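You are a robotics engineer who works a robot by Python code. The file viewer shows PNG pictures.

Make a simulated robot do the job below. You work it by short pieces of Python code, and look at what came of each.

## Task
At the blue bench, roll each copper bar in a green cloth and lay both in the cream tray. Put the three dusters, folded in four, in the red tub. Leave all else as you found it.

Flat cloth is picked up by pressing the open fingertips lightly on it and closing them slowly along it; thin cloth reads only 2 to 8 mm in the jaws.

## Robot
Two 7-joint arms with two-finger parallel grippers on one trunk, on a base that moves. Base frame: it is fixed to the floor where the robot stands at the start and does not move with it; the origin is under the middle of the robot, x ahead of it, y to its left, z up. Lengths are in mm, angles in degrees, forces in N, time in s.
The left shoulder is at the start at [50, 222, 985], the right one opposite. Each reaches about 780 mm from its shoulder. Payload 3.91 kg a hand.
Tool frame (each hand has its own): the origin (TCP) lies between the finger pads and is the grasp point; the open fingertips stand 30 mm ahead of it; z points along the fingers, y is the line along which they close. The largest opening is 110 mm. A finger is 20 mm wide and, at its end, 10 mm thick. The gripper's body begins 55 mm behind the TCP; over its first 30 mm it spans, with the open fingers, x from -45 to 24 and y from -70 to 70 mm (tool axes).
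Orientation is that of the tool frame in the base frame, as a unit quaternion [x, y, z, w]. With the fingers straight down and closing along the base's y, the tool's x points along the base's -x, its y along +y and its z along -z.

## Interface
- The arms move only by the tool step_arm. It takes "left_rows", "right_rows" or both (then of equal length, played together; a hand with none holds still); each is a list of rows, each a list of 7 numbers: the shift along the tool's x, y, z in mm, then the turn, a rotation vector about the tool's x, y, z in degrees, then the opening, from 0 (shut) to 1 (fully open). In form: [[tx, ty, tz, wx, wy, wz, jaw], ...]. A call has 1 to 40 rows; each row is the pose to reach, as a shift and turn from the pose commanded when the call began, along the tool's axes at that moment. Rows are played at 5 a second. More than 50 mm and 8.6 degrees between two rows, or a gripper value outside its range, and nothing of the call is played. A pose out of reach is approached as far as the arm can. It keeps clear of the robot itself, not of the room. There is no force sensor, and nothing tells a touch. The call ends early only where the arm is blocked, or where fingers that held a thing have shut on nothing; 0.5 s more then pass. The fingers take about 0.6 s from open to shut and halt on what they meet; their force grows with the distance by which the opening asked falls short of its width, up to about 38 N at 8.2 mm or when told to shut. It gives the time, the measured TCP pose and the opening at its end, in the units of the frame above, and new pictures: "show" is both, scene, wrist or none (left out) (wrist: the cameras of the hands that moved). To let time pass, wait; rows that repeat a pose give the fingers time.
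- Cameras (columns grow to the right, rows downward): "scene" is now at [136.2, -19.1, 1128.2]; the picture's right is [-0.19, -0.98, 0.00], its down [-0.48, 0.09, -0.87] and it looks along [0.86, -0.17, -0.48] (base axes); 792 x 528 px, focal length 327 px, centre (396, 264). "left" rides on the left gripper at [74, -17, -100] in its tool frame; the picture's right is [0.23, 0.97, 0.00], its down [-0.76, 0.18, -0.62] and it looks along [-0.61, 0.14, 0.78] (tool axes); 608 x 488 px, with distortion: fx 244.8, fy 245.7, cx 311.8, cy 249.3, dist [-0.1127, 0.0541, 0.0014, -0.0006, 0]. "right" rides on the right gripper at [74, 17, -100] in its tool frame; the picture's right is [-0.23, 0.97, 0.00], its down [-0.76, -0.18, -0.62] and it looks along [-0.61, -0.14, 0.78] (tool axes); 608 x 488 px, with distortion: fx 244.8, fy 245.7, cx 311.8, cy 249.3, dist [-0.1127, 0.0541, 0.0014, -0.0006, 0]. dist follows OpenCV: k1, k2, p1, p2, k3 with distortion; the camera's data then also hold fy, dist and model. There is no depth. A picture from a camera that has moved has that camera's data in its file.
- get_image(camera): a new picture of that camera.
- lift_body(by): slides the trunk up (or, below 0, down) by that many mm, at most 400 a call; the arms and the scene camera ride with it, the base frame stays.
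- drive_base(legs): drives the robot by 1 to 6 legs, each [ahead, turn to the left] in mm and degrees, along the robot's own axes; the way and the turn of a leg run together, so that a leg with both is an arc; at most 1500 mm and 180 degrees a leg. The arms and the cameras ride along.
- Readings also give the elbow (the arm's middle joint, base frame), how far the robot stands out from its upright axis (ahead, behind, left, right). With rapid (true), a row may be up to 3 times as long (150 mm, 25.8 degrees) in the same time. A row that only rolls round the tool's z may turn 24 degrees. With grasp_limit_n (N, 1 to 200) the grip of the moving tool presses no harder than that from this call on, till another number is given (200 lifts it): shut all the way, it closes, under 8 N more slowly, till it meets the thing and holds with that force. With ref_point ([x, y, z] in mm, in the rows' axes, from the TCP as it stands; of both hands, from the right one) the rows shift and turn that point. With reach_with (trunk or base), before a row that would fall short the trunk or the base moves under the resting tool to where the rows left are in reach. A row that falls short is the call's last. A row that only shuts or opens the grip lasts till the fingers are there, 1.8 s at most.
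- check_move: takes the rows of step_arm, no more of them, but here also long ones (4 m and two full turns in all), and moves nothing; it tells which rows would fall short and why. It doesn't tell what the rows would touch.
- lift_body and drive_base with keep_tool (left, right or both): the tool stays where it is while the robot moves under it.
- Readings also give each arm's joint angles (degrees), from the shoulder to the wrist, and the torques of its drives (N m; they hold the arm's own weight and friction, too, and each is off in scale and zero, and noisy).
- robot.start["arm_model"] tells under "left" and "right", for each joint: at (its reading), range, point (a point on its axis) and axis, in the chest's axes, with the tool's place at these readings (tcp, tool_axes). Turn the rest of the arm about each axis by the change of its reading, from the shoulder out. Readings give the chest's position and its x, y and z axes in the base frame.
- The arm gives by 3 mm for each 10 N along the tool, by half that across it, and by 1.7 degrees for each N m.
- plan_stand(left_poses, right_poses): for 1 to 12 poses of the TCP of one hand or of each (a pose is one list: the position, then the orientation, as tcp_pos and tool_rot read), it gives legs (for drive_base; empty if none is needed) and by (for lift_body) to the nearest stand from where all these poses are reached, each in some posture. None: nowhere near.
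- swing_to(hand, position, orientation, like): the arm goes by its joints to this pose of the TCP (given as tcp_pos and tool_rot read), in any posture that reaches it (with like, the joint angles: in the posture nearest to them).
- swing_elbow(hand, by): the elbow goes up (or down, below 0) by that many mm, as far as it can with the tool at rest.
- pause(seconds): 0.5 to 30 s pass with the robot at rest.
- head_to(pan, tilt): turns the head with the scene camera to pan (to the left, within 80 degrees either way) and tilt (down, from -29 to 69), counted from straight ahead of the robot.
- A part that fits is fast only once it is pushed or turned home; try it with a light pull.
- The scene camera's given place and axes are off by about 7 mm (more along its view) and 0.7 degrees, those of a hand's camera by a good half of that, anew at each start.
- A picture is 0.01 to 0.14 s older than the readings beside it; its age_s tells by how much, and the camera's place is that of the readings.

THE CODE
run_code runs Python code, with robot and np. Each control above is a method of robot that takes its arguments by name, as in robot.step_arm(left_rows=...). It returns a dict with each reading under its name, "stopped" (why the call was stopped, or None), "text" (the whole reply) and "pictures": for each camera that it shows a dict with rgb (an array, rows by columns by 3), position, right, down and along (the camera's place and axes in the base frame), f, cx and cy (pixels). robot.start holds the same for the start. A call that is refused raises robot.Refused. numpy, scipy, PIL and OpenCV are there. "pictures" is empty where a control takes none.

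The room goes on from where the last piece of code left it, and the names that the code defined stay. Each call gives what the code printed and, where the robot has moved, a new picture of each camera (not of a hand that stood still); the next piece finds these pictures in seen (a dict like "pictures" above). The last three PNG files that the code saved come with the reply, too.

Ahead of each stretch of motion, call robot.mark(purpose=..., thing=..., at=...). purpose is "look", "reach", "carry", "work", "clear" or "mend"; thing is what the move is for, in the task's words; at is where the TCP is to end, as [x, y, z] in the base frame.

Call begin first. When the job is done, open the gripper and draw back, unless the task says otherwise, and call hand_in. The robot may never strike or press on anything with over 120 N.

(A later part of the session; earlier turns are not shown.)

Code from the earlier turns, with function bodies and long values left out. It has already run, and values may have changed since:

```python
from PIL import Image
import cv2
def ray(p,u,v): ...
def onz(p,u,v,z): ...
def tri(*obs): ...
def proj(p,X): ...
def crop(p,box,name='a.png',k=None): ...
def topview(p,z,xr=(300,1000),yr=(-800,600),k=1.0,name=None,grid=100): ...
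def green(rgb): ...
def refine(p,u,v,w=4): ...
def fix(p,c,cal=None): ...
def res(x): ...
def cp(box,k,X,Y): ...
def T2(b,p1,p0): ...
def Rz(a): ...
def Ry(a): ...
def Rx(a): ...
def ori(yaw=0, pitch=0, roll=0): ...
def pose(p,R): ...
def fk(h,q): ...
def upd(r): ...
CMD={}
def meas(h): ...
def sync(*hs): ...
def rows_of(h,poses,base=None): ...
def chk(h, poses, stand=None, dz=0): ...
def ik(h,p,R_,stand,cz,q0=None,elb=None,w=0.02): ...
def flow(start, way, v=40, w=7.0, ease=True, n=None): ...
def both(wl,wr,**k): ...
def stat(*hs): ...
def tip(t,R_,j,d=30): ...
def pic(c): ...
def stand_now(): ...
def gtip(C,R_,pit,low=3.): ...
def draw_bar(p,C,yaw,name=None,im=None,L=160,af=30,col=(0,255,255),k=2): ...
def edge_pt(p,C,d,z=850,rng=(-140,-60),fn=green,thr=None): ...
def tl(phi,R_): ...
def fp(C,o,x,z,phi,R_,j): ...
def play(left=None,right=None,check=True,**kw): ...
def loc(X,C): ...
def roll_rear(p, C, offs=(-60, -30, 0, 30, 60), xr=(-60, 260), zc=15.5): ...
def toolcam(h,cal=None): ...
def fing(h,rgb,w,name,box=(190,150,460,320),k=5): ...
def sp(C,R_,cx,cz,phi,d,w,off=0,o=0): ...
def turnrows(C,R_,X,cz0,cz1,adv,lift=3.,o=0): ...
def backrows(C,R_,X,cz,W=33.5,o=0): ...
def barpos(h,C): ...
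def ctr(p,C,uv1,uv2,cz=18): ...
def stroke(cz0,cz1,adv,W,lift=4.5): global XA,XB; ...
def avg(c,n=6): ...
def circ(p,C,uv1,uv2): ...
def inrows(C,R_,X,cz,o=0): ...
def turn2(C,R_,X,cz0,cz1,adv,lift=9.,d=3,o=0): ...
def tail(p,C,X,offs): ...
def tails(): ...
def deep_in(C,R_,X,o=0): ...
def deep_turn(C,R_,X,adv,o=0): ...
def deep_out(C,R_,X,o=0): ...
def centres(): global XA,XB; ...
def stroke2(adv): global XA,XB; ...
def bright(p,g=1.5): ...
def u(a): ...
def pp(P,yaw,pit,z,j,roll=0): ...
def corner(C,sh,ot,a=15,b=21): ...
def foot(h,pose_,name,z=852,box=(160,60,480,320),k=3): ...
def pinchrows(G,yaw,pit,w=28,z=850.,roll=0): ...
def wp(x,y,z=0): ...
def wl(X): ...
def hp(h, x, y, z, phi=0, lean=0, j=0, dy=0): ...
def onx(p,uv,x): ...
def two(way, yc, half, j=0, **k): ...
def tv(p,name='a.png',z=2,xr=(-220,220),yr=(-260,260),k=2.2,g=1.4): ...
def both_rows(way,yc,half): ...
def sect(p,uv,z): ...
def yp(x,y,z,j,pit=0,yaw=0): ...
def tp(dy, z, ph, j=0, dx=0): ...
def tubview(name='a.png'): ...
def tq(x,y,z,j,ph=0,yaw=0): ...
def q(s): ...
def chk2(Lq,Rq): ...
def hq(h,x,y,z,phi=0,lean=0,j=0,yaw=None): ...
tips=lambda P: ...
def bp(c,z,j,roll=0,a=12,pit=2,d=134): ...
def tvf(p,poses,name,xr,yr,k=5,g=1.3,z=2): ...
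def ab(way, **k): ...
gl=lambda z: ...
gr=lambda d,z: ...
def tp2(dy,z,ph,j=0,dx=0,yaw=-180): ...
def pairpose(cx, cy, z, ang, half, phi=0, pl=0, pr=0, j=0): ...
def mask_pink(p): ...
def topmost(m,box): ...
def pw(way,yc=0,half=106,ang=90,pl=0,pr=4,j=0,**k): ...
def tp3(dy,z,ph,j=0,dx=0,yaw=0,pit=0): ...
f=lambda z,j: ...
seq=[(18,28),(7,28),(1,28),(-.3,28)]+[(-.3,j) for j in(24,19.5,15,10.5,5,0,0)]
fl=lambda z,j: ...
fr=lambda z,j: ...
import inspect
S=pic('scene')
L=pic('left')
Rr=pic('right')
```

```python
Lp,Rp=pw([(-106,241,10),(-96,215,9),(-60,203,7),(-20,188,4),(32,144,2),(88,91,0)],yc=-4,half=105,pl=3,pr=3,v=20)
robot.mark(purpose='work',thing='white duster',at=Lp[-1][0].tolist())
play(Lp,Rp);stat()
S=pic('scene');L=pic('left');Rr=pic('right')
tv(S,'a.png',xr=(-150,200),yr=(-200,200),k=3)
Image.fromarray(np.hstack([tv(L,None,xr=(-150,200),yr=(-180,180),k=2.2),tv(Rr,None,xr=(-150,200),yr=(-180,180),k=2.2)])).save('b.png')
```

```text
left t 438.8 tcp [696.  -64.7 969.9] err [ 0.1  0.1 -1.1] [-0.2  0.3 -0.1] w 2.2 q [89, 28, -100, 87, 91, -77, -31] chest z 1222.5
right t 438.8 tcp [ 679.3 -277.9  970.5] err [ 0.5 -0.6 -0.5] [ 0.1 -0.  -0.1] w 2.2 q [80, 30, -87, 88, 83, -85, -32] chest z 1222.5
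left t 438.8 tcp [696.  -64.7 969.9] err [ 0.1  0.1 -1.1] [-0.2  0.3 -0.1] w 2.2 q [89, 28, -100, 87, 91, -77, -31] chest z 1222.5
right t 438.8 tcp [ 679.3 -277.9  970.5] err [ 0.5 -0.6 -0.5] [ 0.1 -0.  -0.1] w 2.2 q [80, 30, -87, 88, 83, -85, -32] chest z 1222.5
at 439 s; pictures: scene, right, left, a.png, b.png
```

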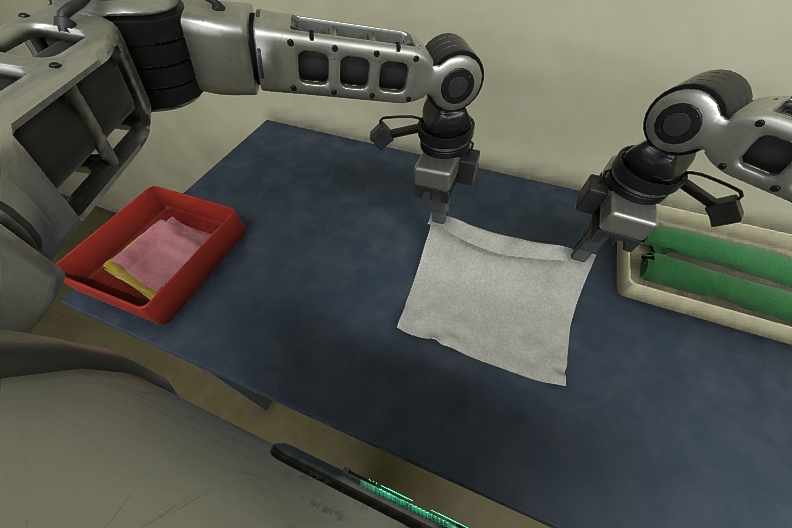

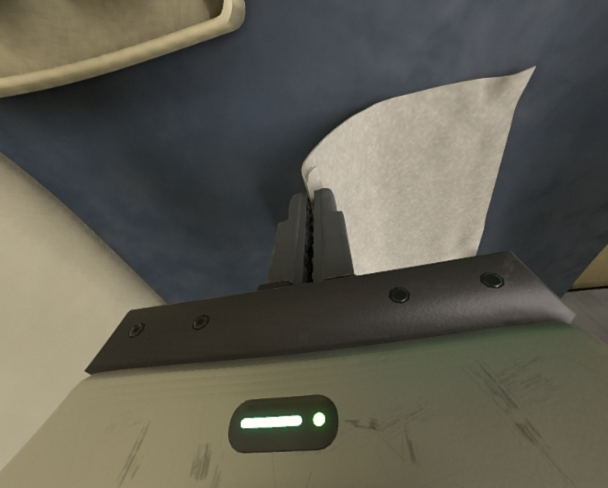

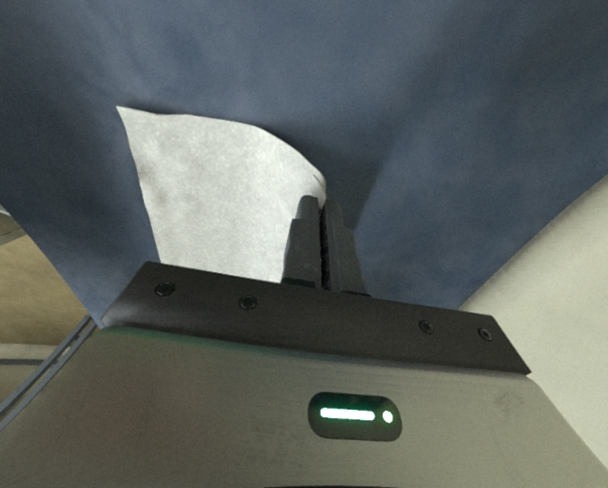

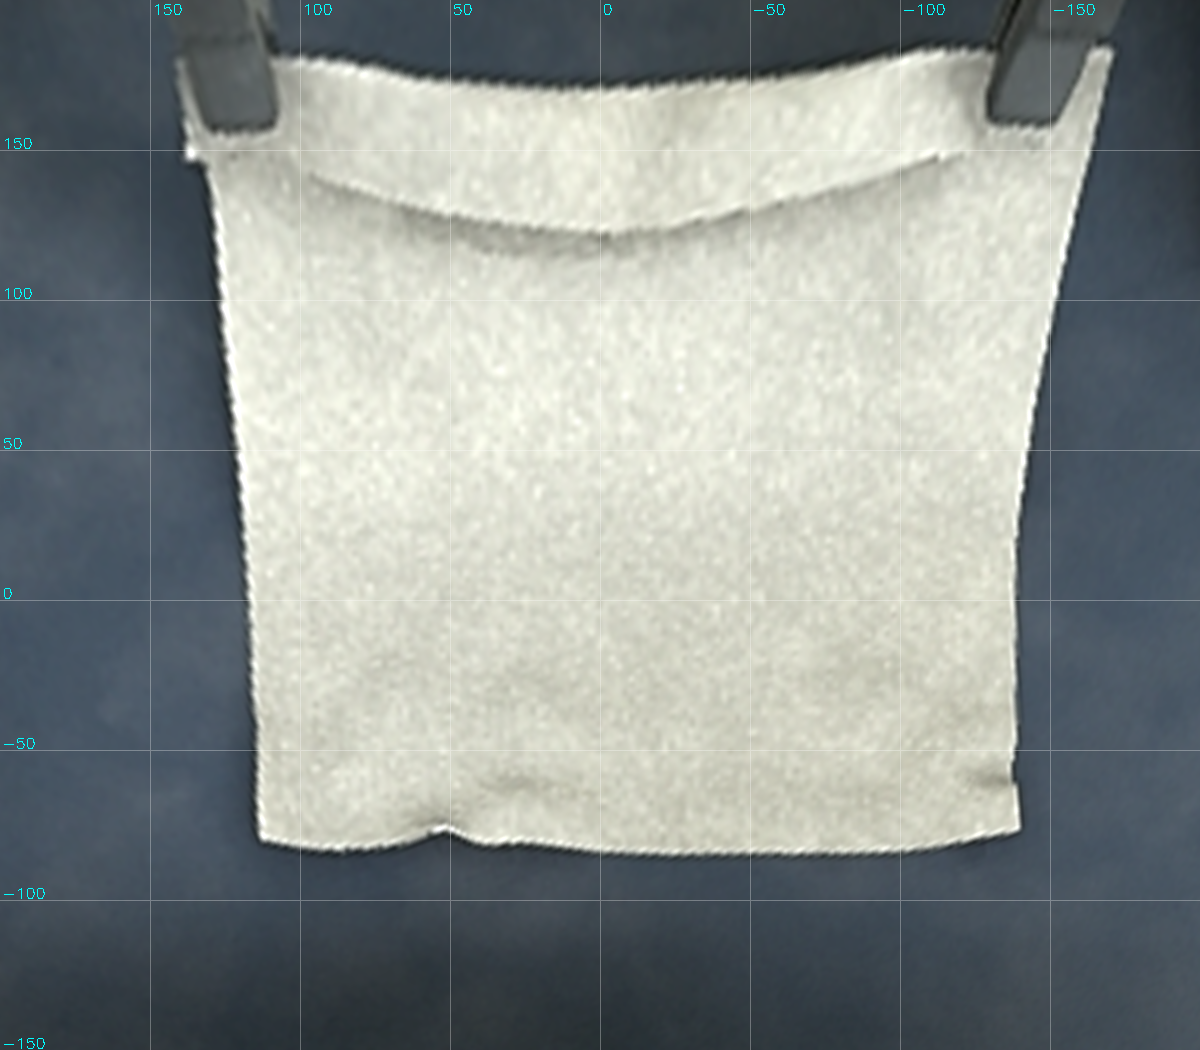

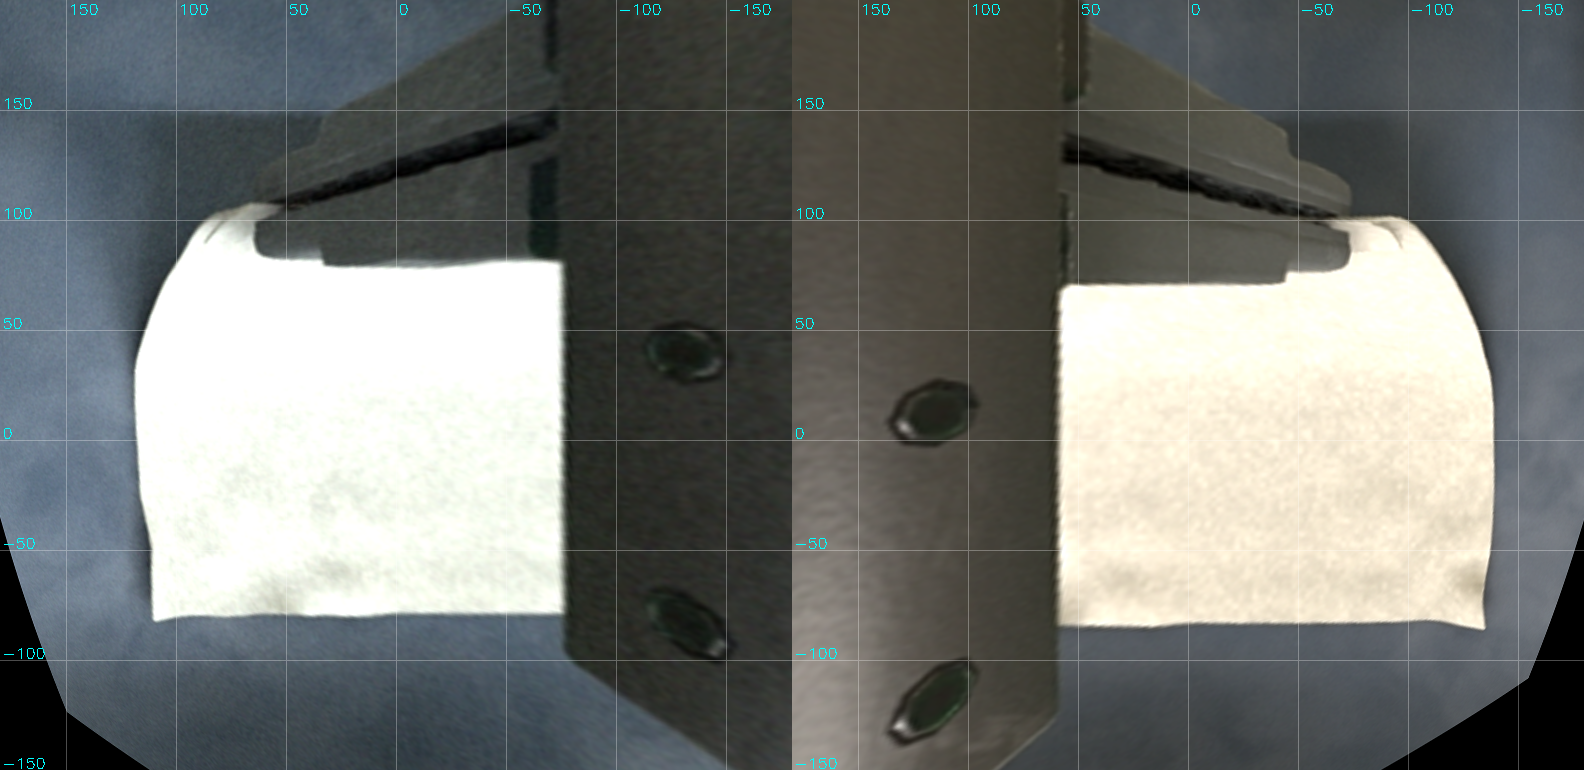

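```python
x0=-81
way=[(x0+145,87,0,-6),(x0+110,86,0,-9),(x0+72,65,0,-11),(x0+48,37,0,-12),(x0+37,14,0,-12)]
W_=[pairpose(x,yc,z,90,105,ph,3,3,0) for x,z,ph,yc in way]
Lp,Rp=both([w[0] for w in W_],[w[1] for w in W_],v=18)
robot.mark(purpose='work',thing='white duster',at=Lp[-1][0].tolist())
play(Lp,Rp);stat()
S=pic('scene');L=pic('left');Rr=pic('right')
tv(S,'a.png',xr=(-130,120),yr=(-200,200),k=3.5,g=1)
Image.fromarray(np.hstack([tv(L,None,xr=(-130,120),yr=(-20,180),k=3.5,g=1),tv(Rr,None,xr=(-130,120),yr=(-200,0),k=3.5,g=1)])).save('b.png')
```

```text
left t 441.7 tcp [563.8 -62.1 893. ] err [ 0.1  0.1 -1. ] [-0.2  0.3 -0.1] w 2.2 q [82, 34, -110, 114, 75, -68, -6] chest z 1221.6
right t 441.7 tcp [ 547.  -274.7  893.8] err [ 0.4 -0.  -0.2] [ 0.1 -0.  -0.1] w 2.2 q [70, 41, -95, 116, 69, -78, -13] chest z 1221.6
left t 441.7 tcp [563.8 -62.1 893. ] err [ 0.1  0.1 -1. ] [-0.2  0.3 -0.1] w 2.2 q [82, 34, -110, 114, 75, -68, -6] chest z 1221.6
right t 441.7 tcp [ 547.  -274.7  893.8] err [ 0.4 -0.  -0.2] [ 0.1 -0.  -0.1] w 2.2 q [70, 41, -95, 116, 69, -78, -13] chest z 1221.6
at 442 s; pictures: scene, right, left, a.png, b.png
```

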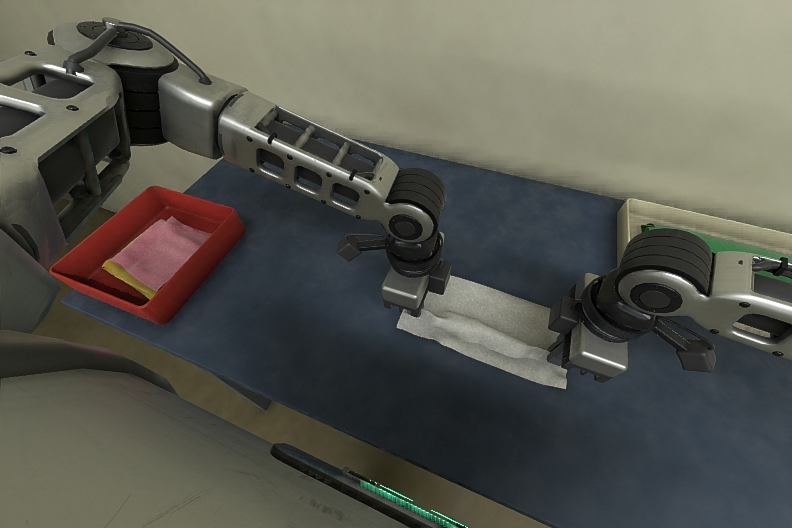

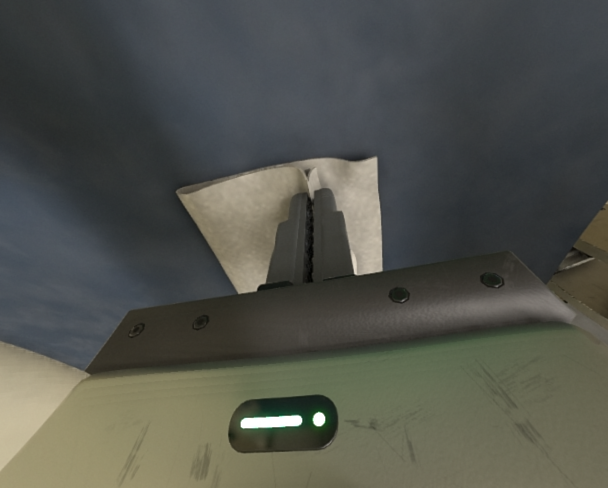

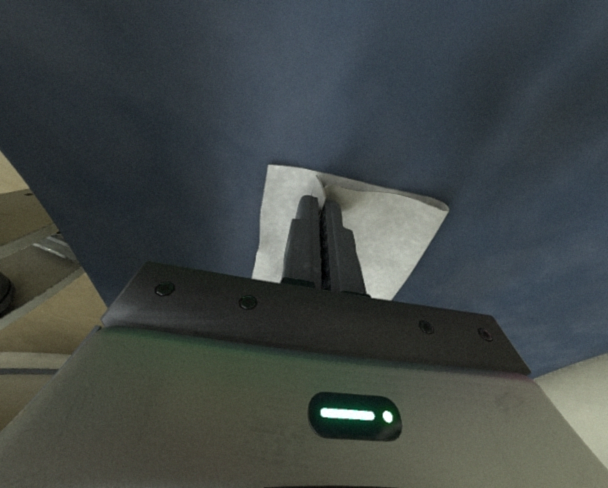

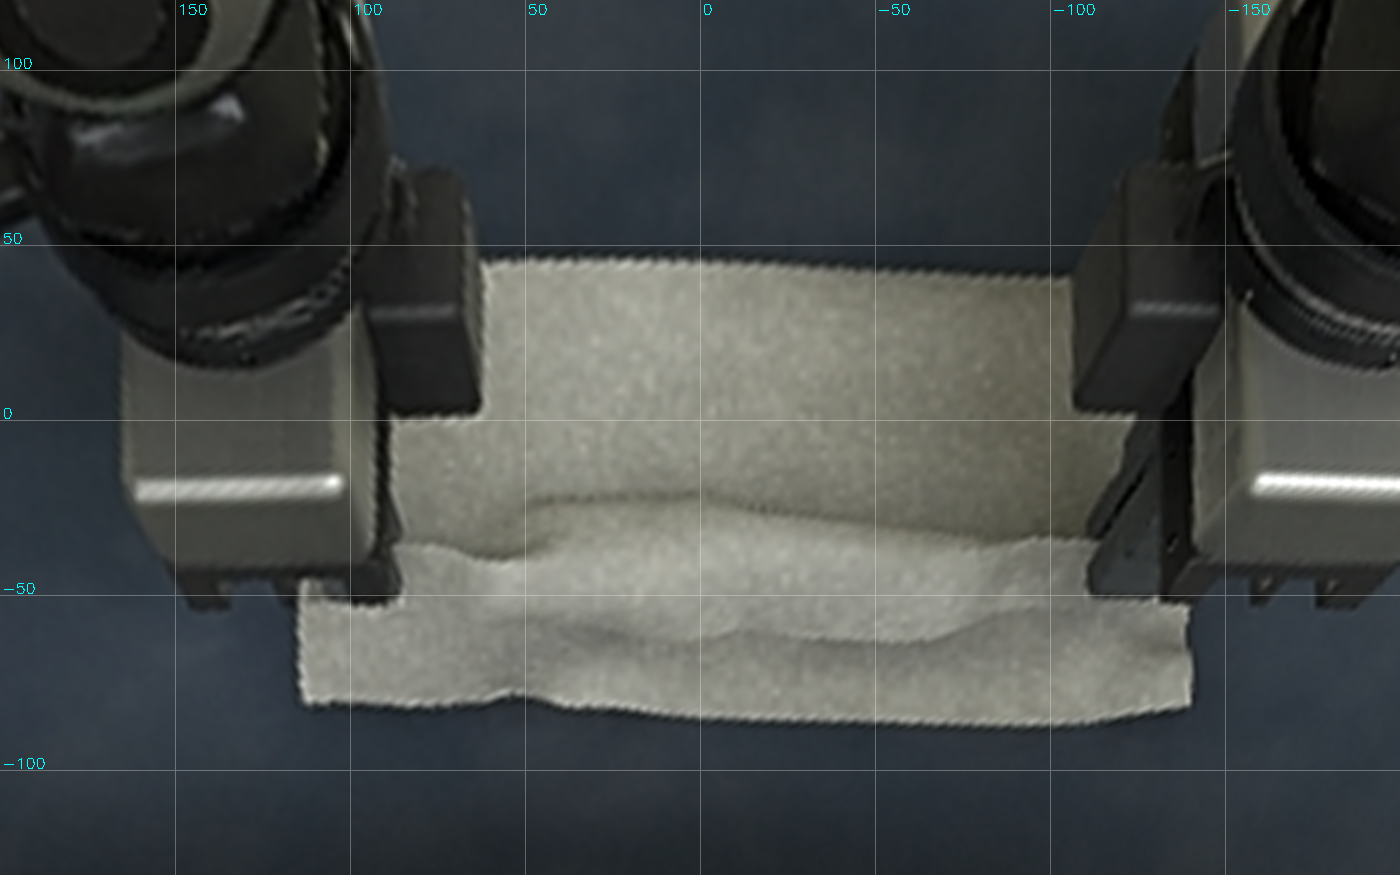

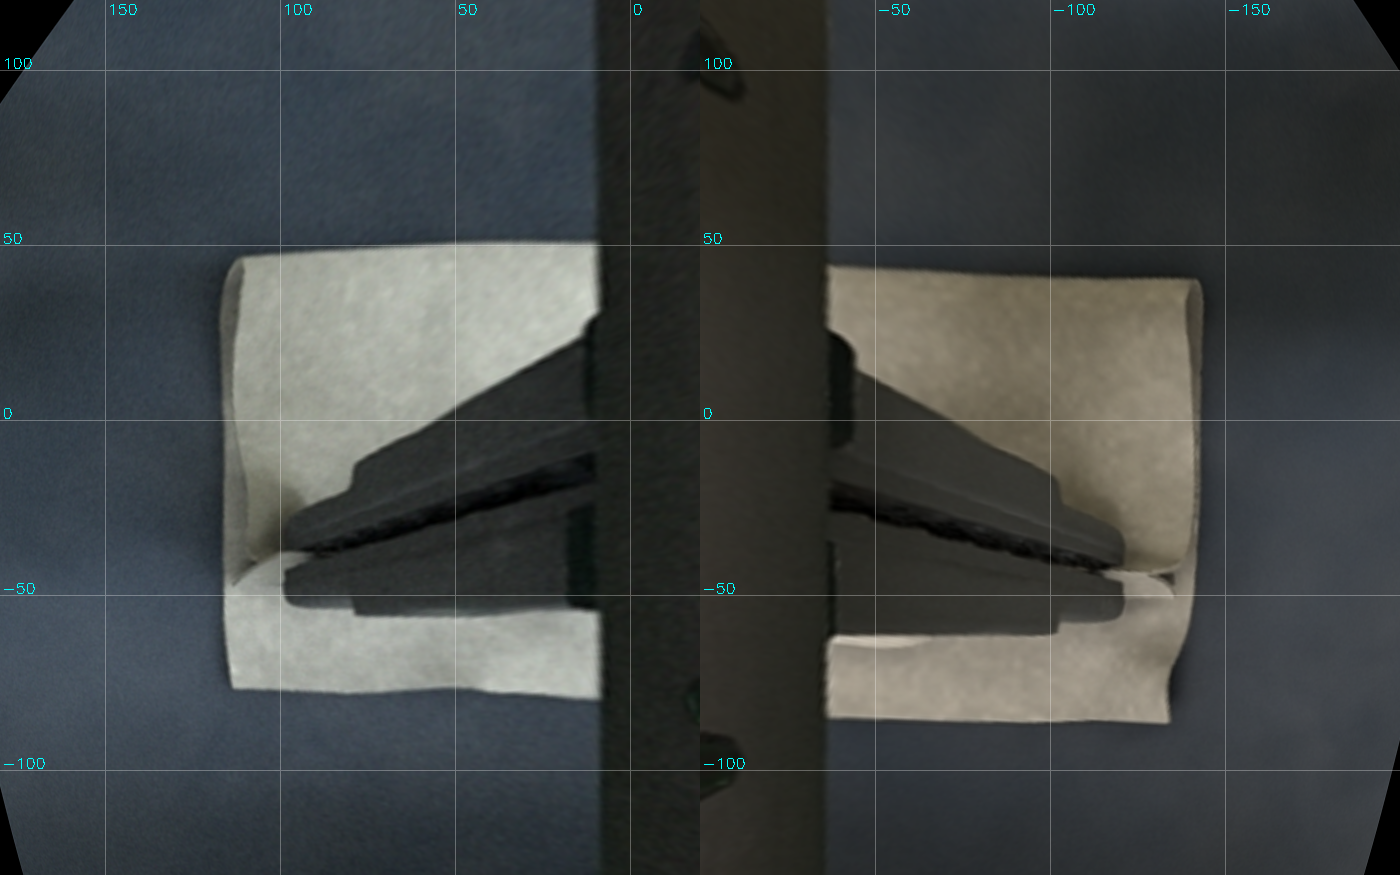

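```python
xl=x0+37
rel=[(1,5,0),(4,4,7),(8,4,15),(14,4,20),(23,5,20),(31,10,20),(35,24,22)]
W_=[pairpose(xl-d,-12,z,90,105,0,3,3,j) for d,z,j in rel]
Lp=[w[0] for w in W_];Rp=[w[1] for w in W_]
robot.mark(purpose='clear',thing='white duster',at=Lp[-1][0].tolist())
play(Lp,Rp);stat()
S=pic('scene');L=pic('left');Rr=pic('right')
tv(S,'a.png',xr=(-150,100),yr=(-200,200),k=3.5,g=1)
Image.fromarray(np.hstack([tv(L,None,xr=(-150,100),yr=(-20,180),k=3.5,g=1),tv(Rr,None,xr=(-150,100),yr=(-200,0),k=3.5,g=1)])).save('b.png')
```

```text
left t 443.6 tcp [529.3 -58.7 903.7] err [ 0.5  0.7 -0.3] [-0.2  0.3 -0.2] w 20.5 q [83, 36, -110, 122, 72, -70, 0] chest z 1221.4
right t 443.6 tcp [ 512.  -271.9  903.7] err [ 0.3 -0.  -0.3] [ 0.1 -0.  -0.2] w 20.2 q [70, 43, -96, 124, 67, -79, -6] chest z 1221.4
left t 443.6 tcp [529.3 -58.7 903.7] err [ 0.5  0.7 -0.3] [-0.2  0.3 -0.2] w 20.5 q [83, 36, -110, 122, 72, -70, 0] chest z 1221.4
right t 443.6 tcp [ 512.  -271.9  903.7] err [ 0.3 -0.  -0.3] [ 0.1 -0.  -0.2] w 20.2 q [70, 43, -96, 124, 67, -79, -6] chest z 1221.4
at 444 s; pictures: scene, right, left, a.png, b.png
```

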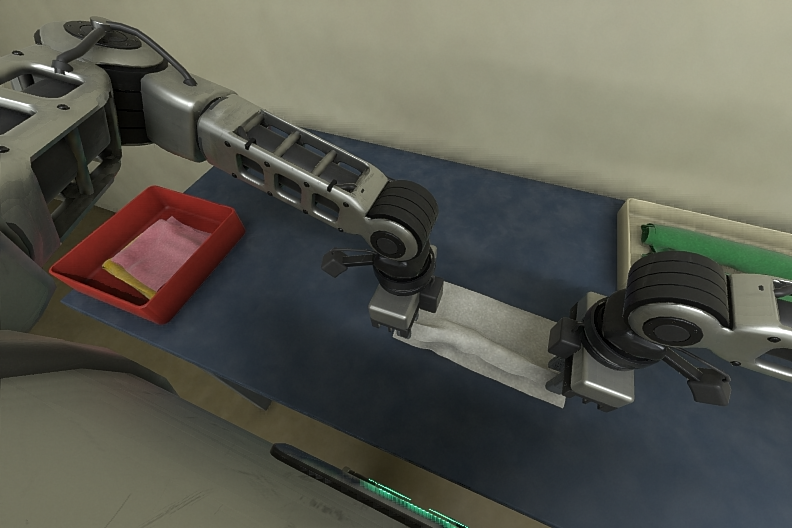

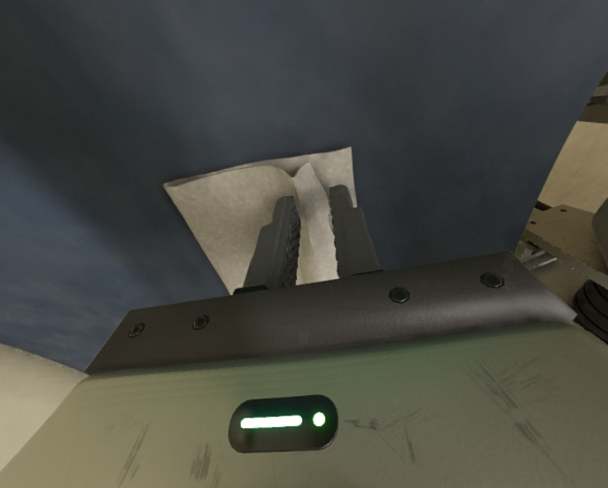

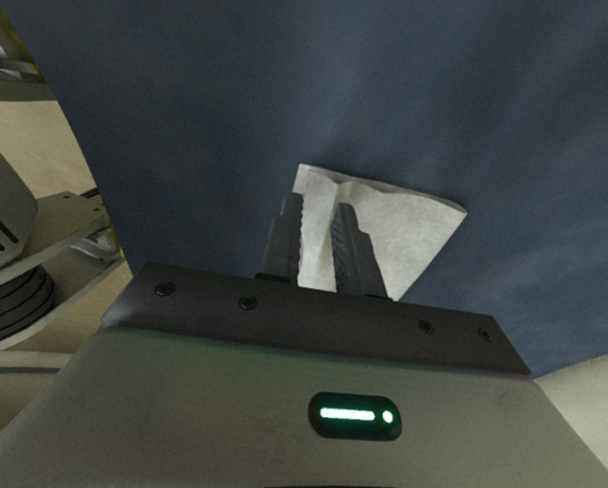

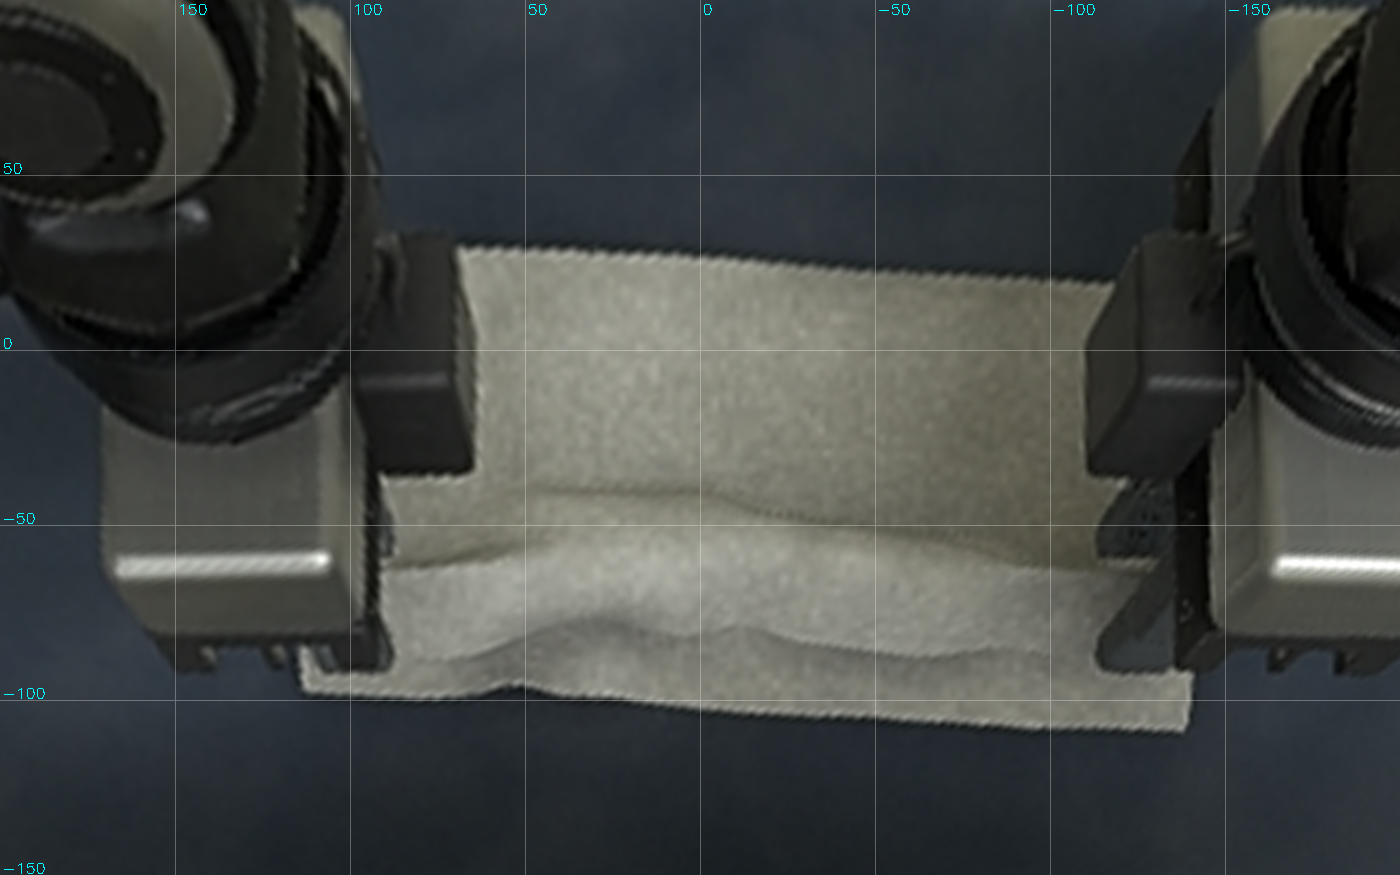

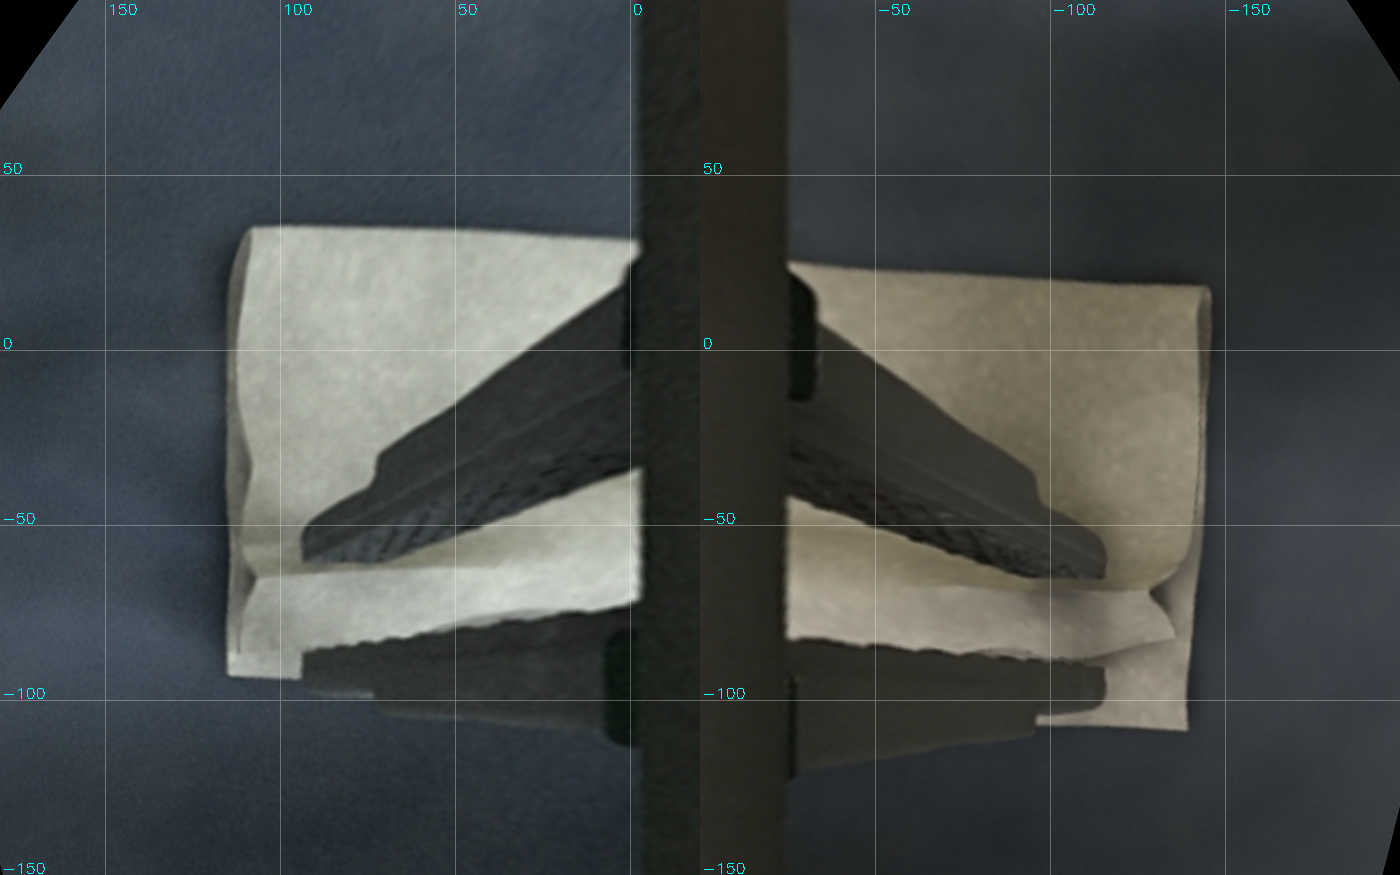

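```python
crop(bright(L,1),(270,145,400,235),'a.png',9)
crop(bright(Rr,1.2),(250,135,380,225),'b.png',9)
crop(bright(S,1.2),(380,275,590,420),'c.png',6)
```

```text
at 444 s; pictures: a.png, b.png, c.png
```

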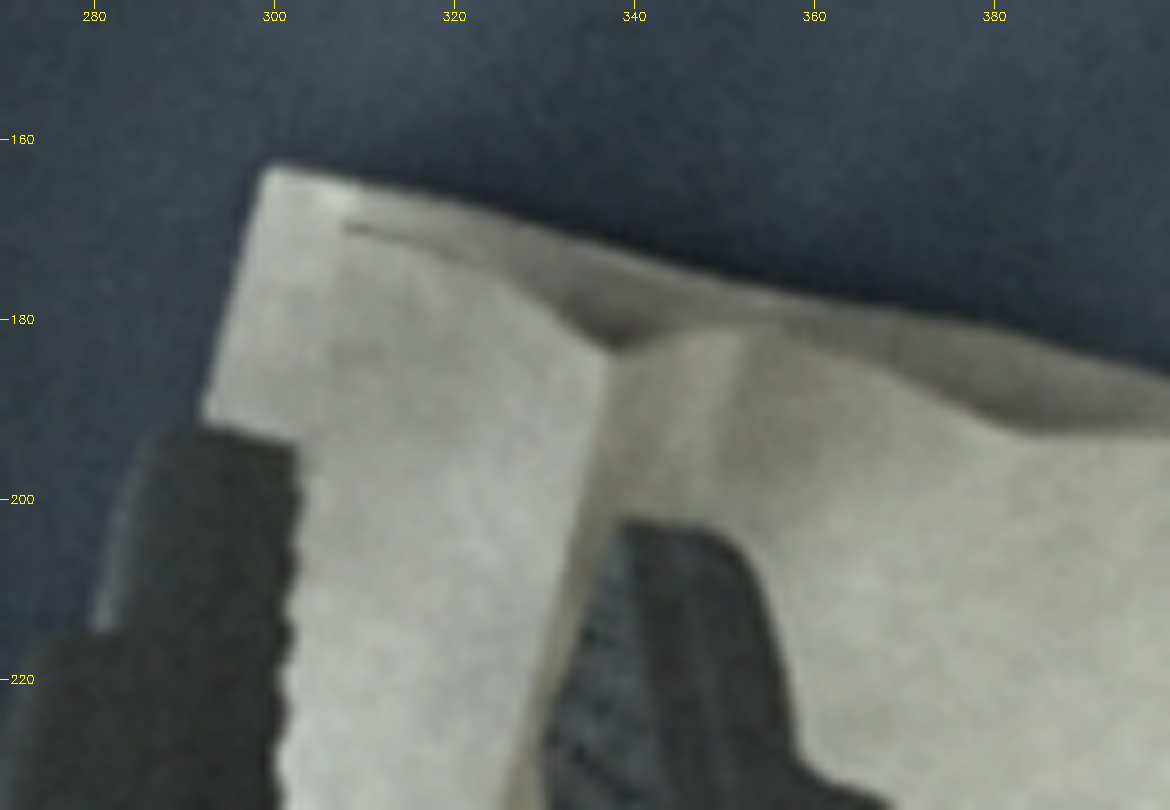

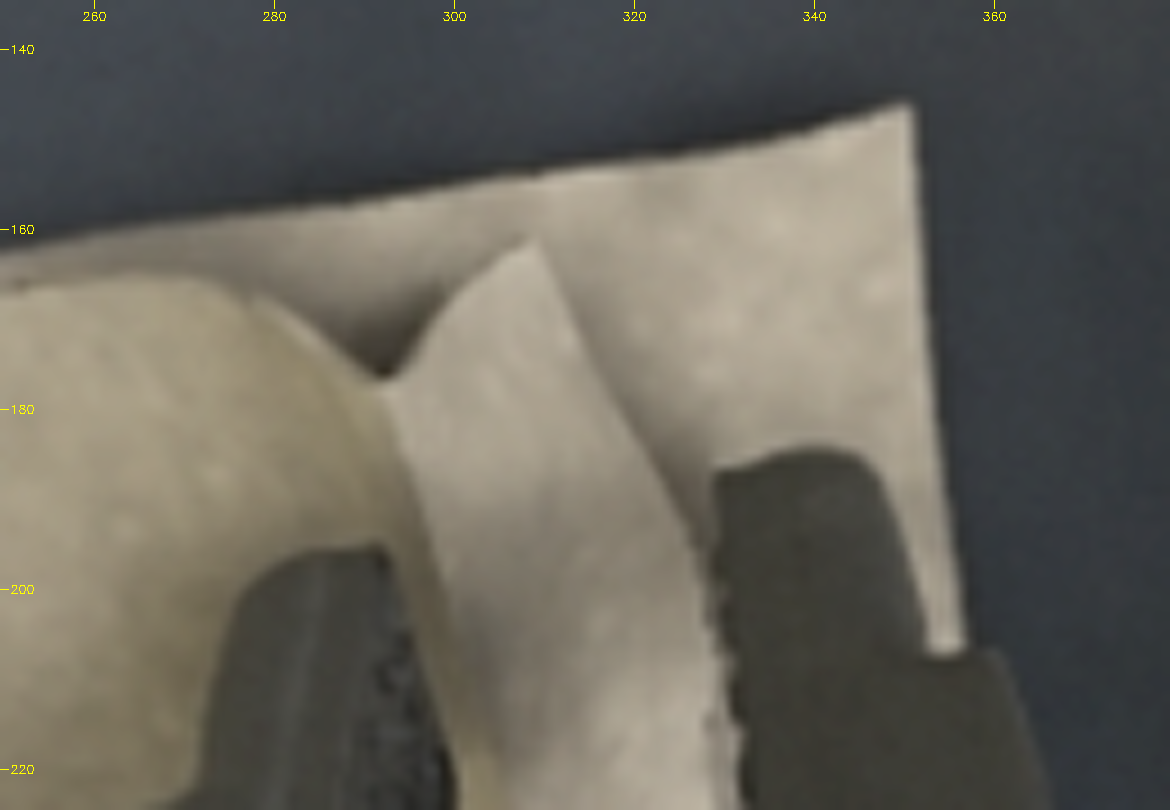

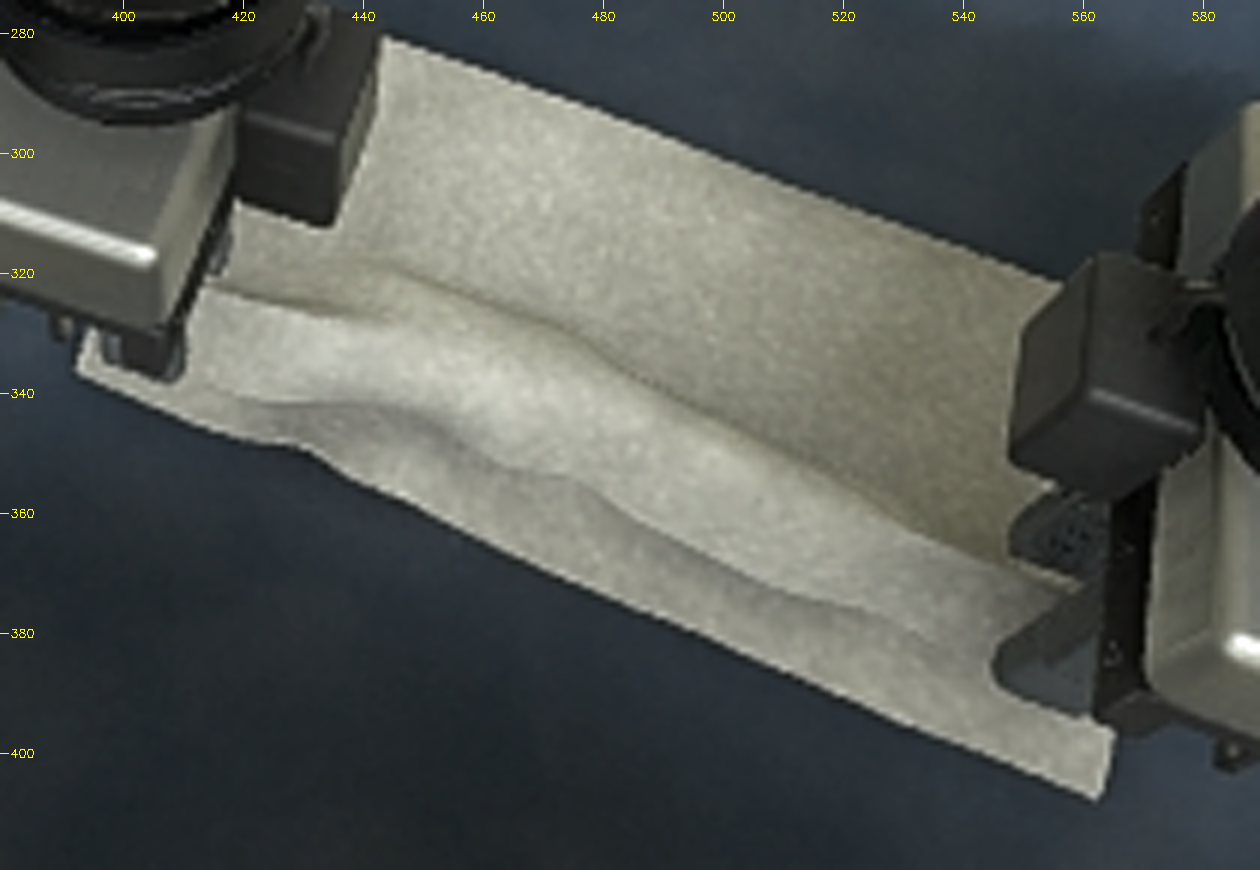

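```python
def spread(h,y,xf,gaps):
    # far finger stays at xf, near finger strokes toward the robot
    g0=gaps[0]
    P=[hq(h,xf-g0/2-4,y,22,0,0,g0),hq(h,xf-g0/2,y,17,0,0,g0),hq(h,xf-g0/2,y,8,0,0,g0),hq(h,xf-g0/2,y,2,0,0,g0),hq(h,xf-g0/2,y,.3,0,0,g0)]
    P+=[hq(h,xf-g/2,y,.3,0,0,g) for g in gaps[1:]]
    g=gaps[-1]
    P+=[hq(h,xf-g/2,y,.3,0,0,g),hq(h,xf-g/2,y,8,0,0,g),hq(h,xf-g/2,y,26,0,0,g)]
    return P
Lp=spread('left',88,-53,[20,23.5,27,30.5,34]);Rp=spread('right',-112,-56,[20,25,30,35,40])
print(np.degrees((CMD['left'][1].inv()*Lp[0][1]).as_rotvec()),np.degrees((CMD['right'][1].inv()*Rp[0][1]).as_rotvec()))
robot.mark(purpose='work',thing='white duster',at=Rp[-1][0].tolist())
play(Lp,Rp);stat()
S=pic('scene');L=pic('left');Rr=pic('right')
tv(S,'a.png',xr=(-150,100),yr=(-200,200),k=3.5,g=1)
Image.fromarray(np.hstack([tv(L,None,xr=(-150,100),yr=(-20,180),k=3.5,g=1),tv(Rr,None,xr=(-150,100),yr=(-200,0),k=3.5,g=1)])).save('b.png')
```

```text
[0. 3. 0.] [0. 3. 0.]
left t 446.4 tcp [537.2 -66.6 905.4] err [-0.1  0.1 -0.6] [-0.2  0.2 -0.2] w 33.5 q [84, 32, -110, 119, 74, -72, 1] chest z 1221.7
right t 446.4 tcp [ 515.5 -265.3  906.2] err [0.2 0.2 0.2] [-0.2 -0.1 -0.2] w 40.3 q [71, 39, -96, 122, 67, -83, -4] chest z 1221.7
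left t 446.4 tcp [537.2 -66.6 905.4] err [-0.1  0.1 -0.6] [-0.2  0.2 -0.2] w 33.5 q [84, 32, -110, 119, 74, -72, 1] chest z 1221.7
right t 446.4 tcp [ 515.5 -265.3  906.2] err [0.2 0.2 0.2] [-0.2 -0.1 -0.2] w 40.3 q [71, 39, -96, 122, 67, -83, -4] chest z 1221.7
at 446 s; pictures: scene, right, left, a.png, b.png
```

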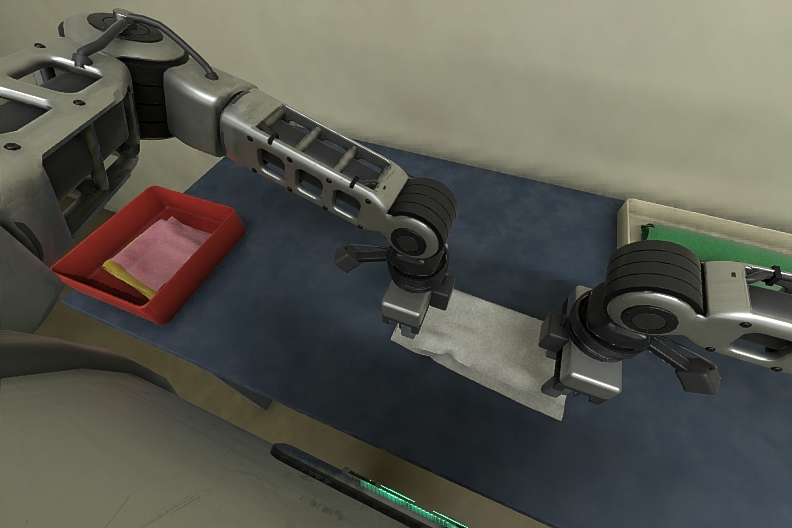

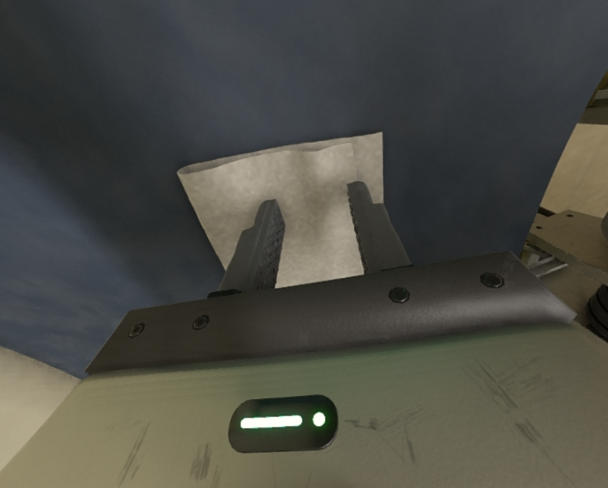

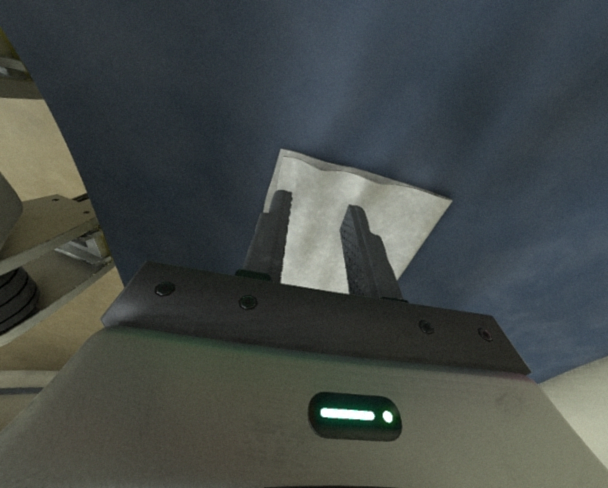

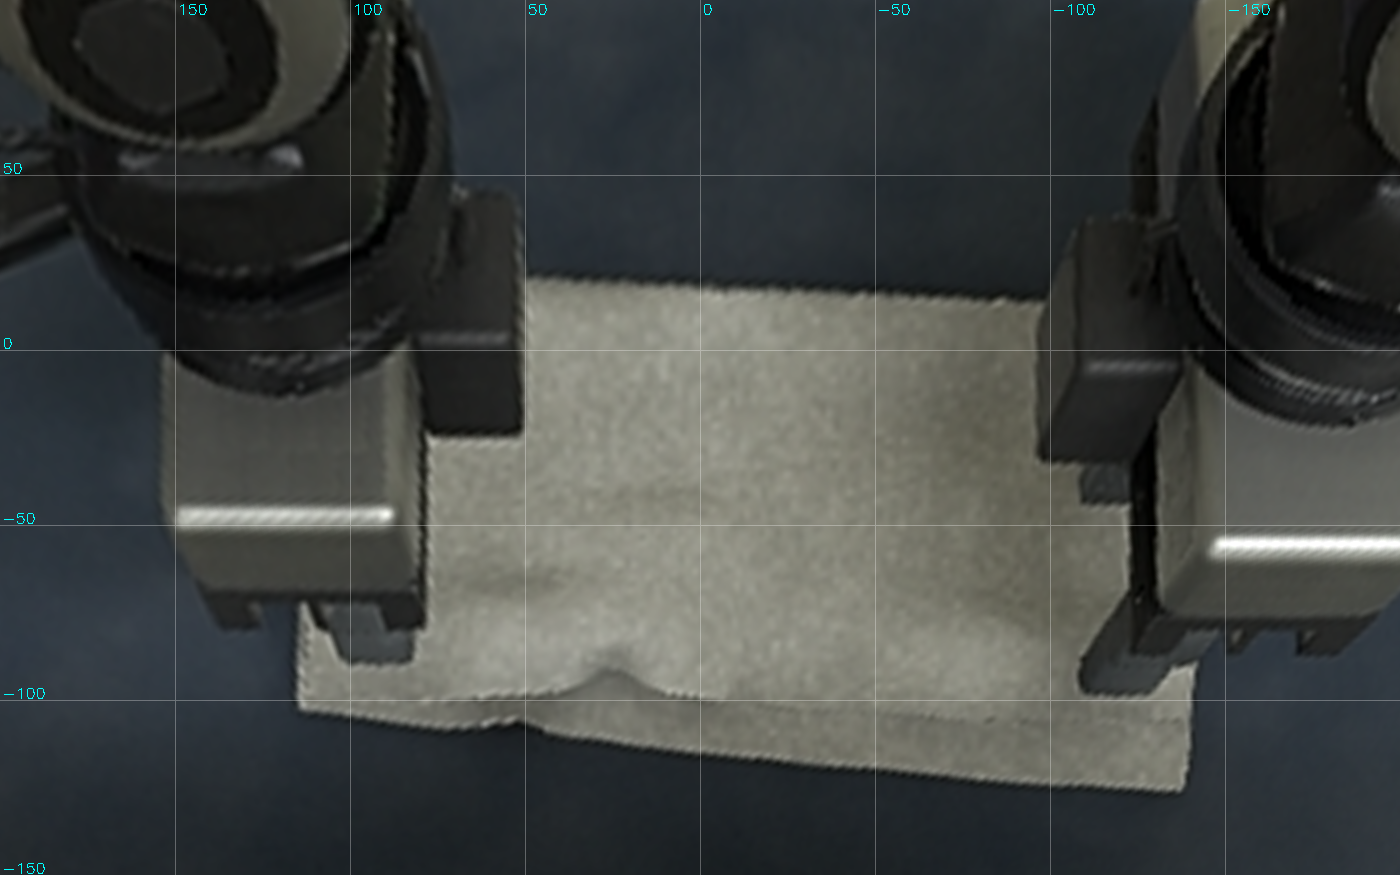

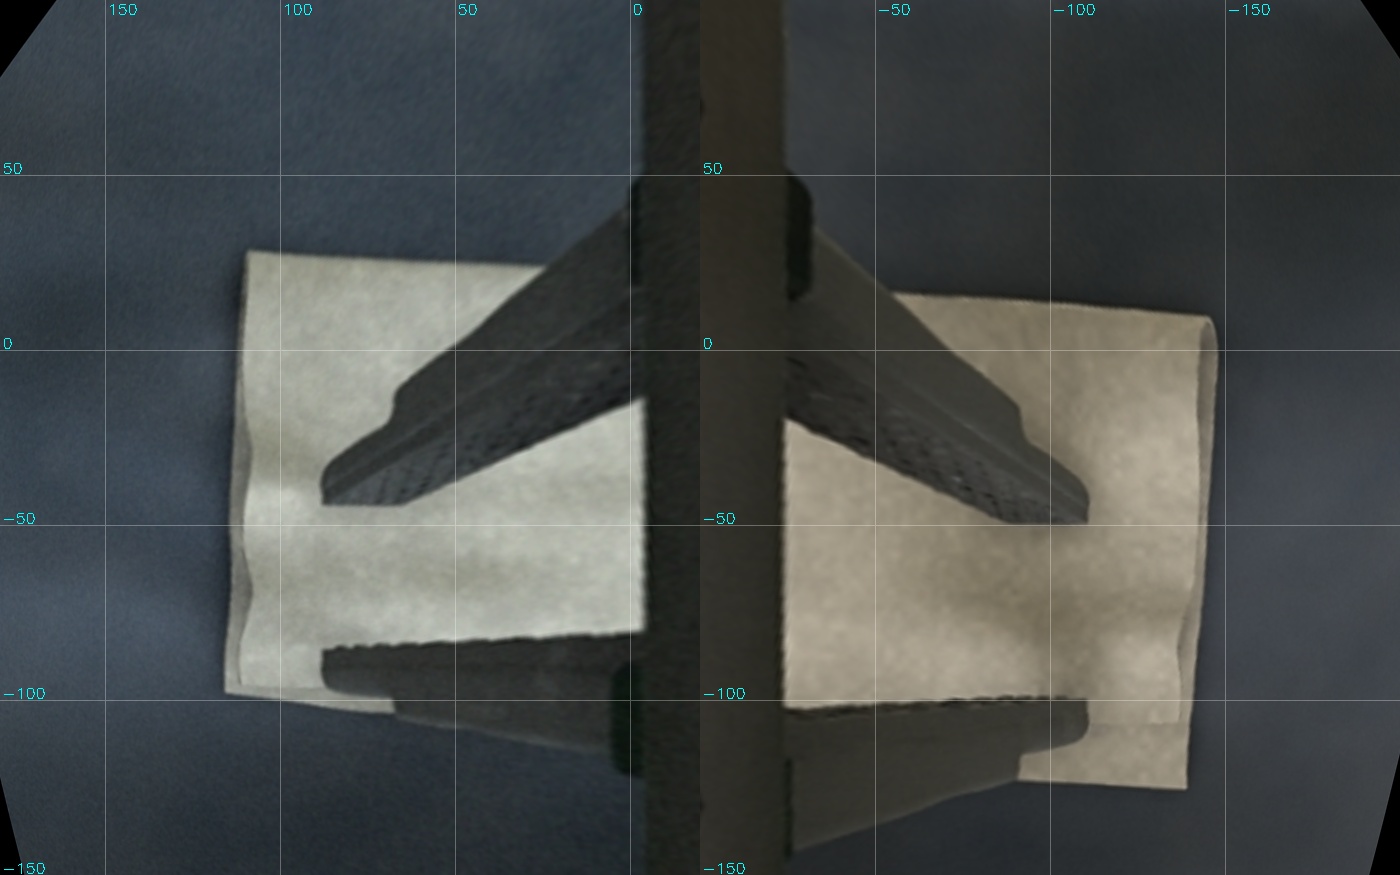

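```python
T0=np.array([19.,-18.]);ang=-3.6
TD=-u(ang)[:2] if abs(u(0)[0]-1)<1e-6 else None
print(TD)
def f(s,z,j,d=0):
    p=T0+TD*s+d*np.array([TD[1],-TD[0]])
    return yp(p[0],p[1],z,j,0,ang)
wl_=[hq('left',-55,72,48,0,0,36,-68),f(17,45,38)]
wr_=[hq('right',-76,-140,62,0,0,50,90),hq('right',-70,-300,160,0,0,110,70)]
Lp,Rp=both(wl_,wr_,v=30)
print(np.round(tips(Lp)[::2]),np.round(tips(Rp)[::2]))
print(chk2(Lp,Rp))
```

```text
[-1.   0.1]
[[-68.  86.  30.]
 [-59.  77.  45.]
 [-50.  65.  48.]
 [-40.  51.  48.]
 [-29.  35.  48.]
 [-17.  16.  47.]
 [ -4.  -5.  46.]
 [  2. -17.  45.]] [[ -76. -117.   33.]
 [ -76. -138.   60.]
 [ -76. -163.   83.]
 [ -75. -189.  104.]
 [ -74. -218.  123.]
 [ -73. -249.  140.]
 [ -71. -282.  154.]
 [ -70. -300.  160.]]
every row is in reach
at 446 s; pictures: scene
```

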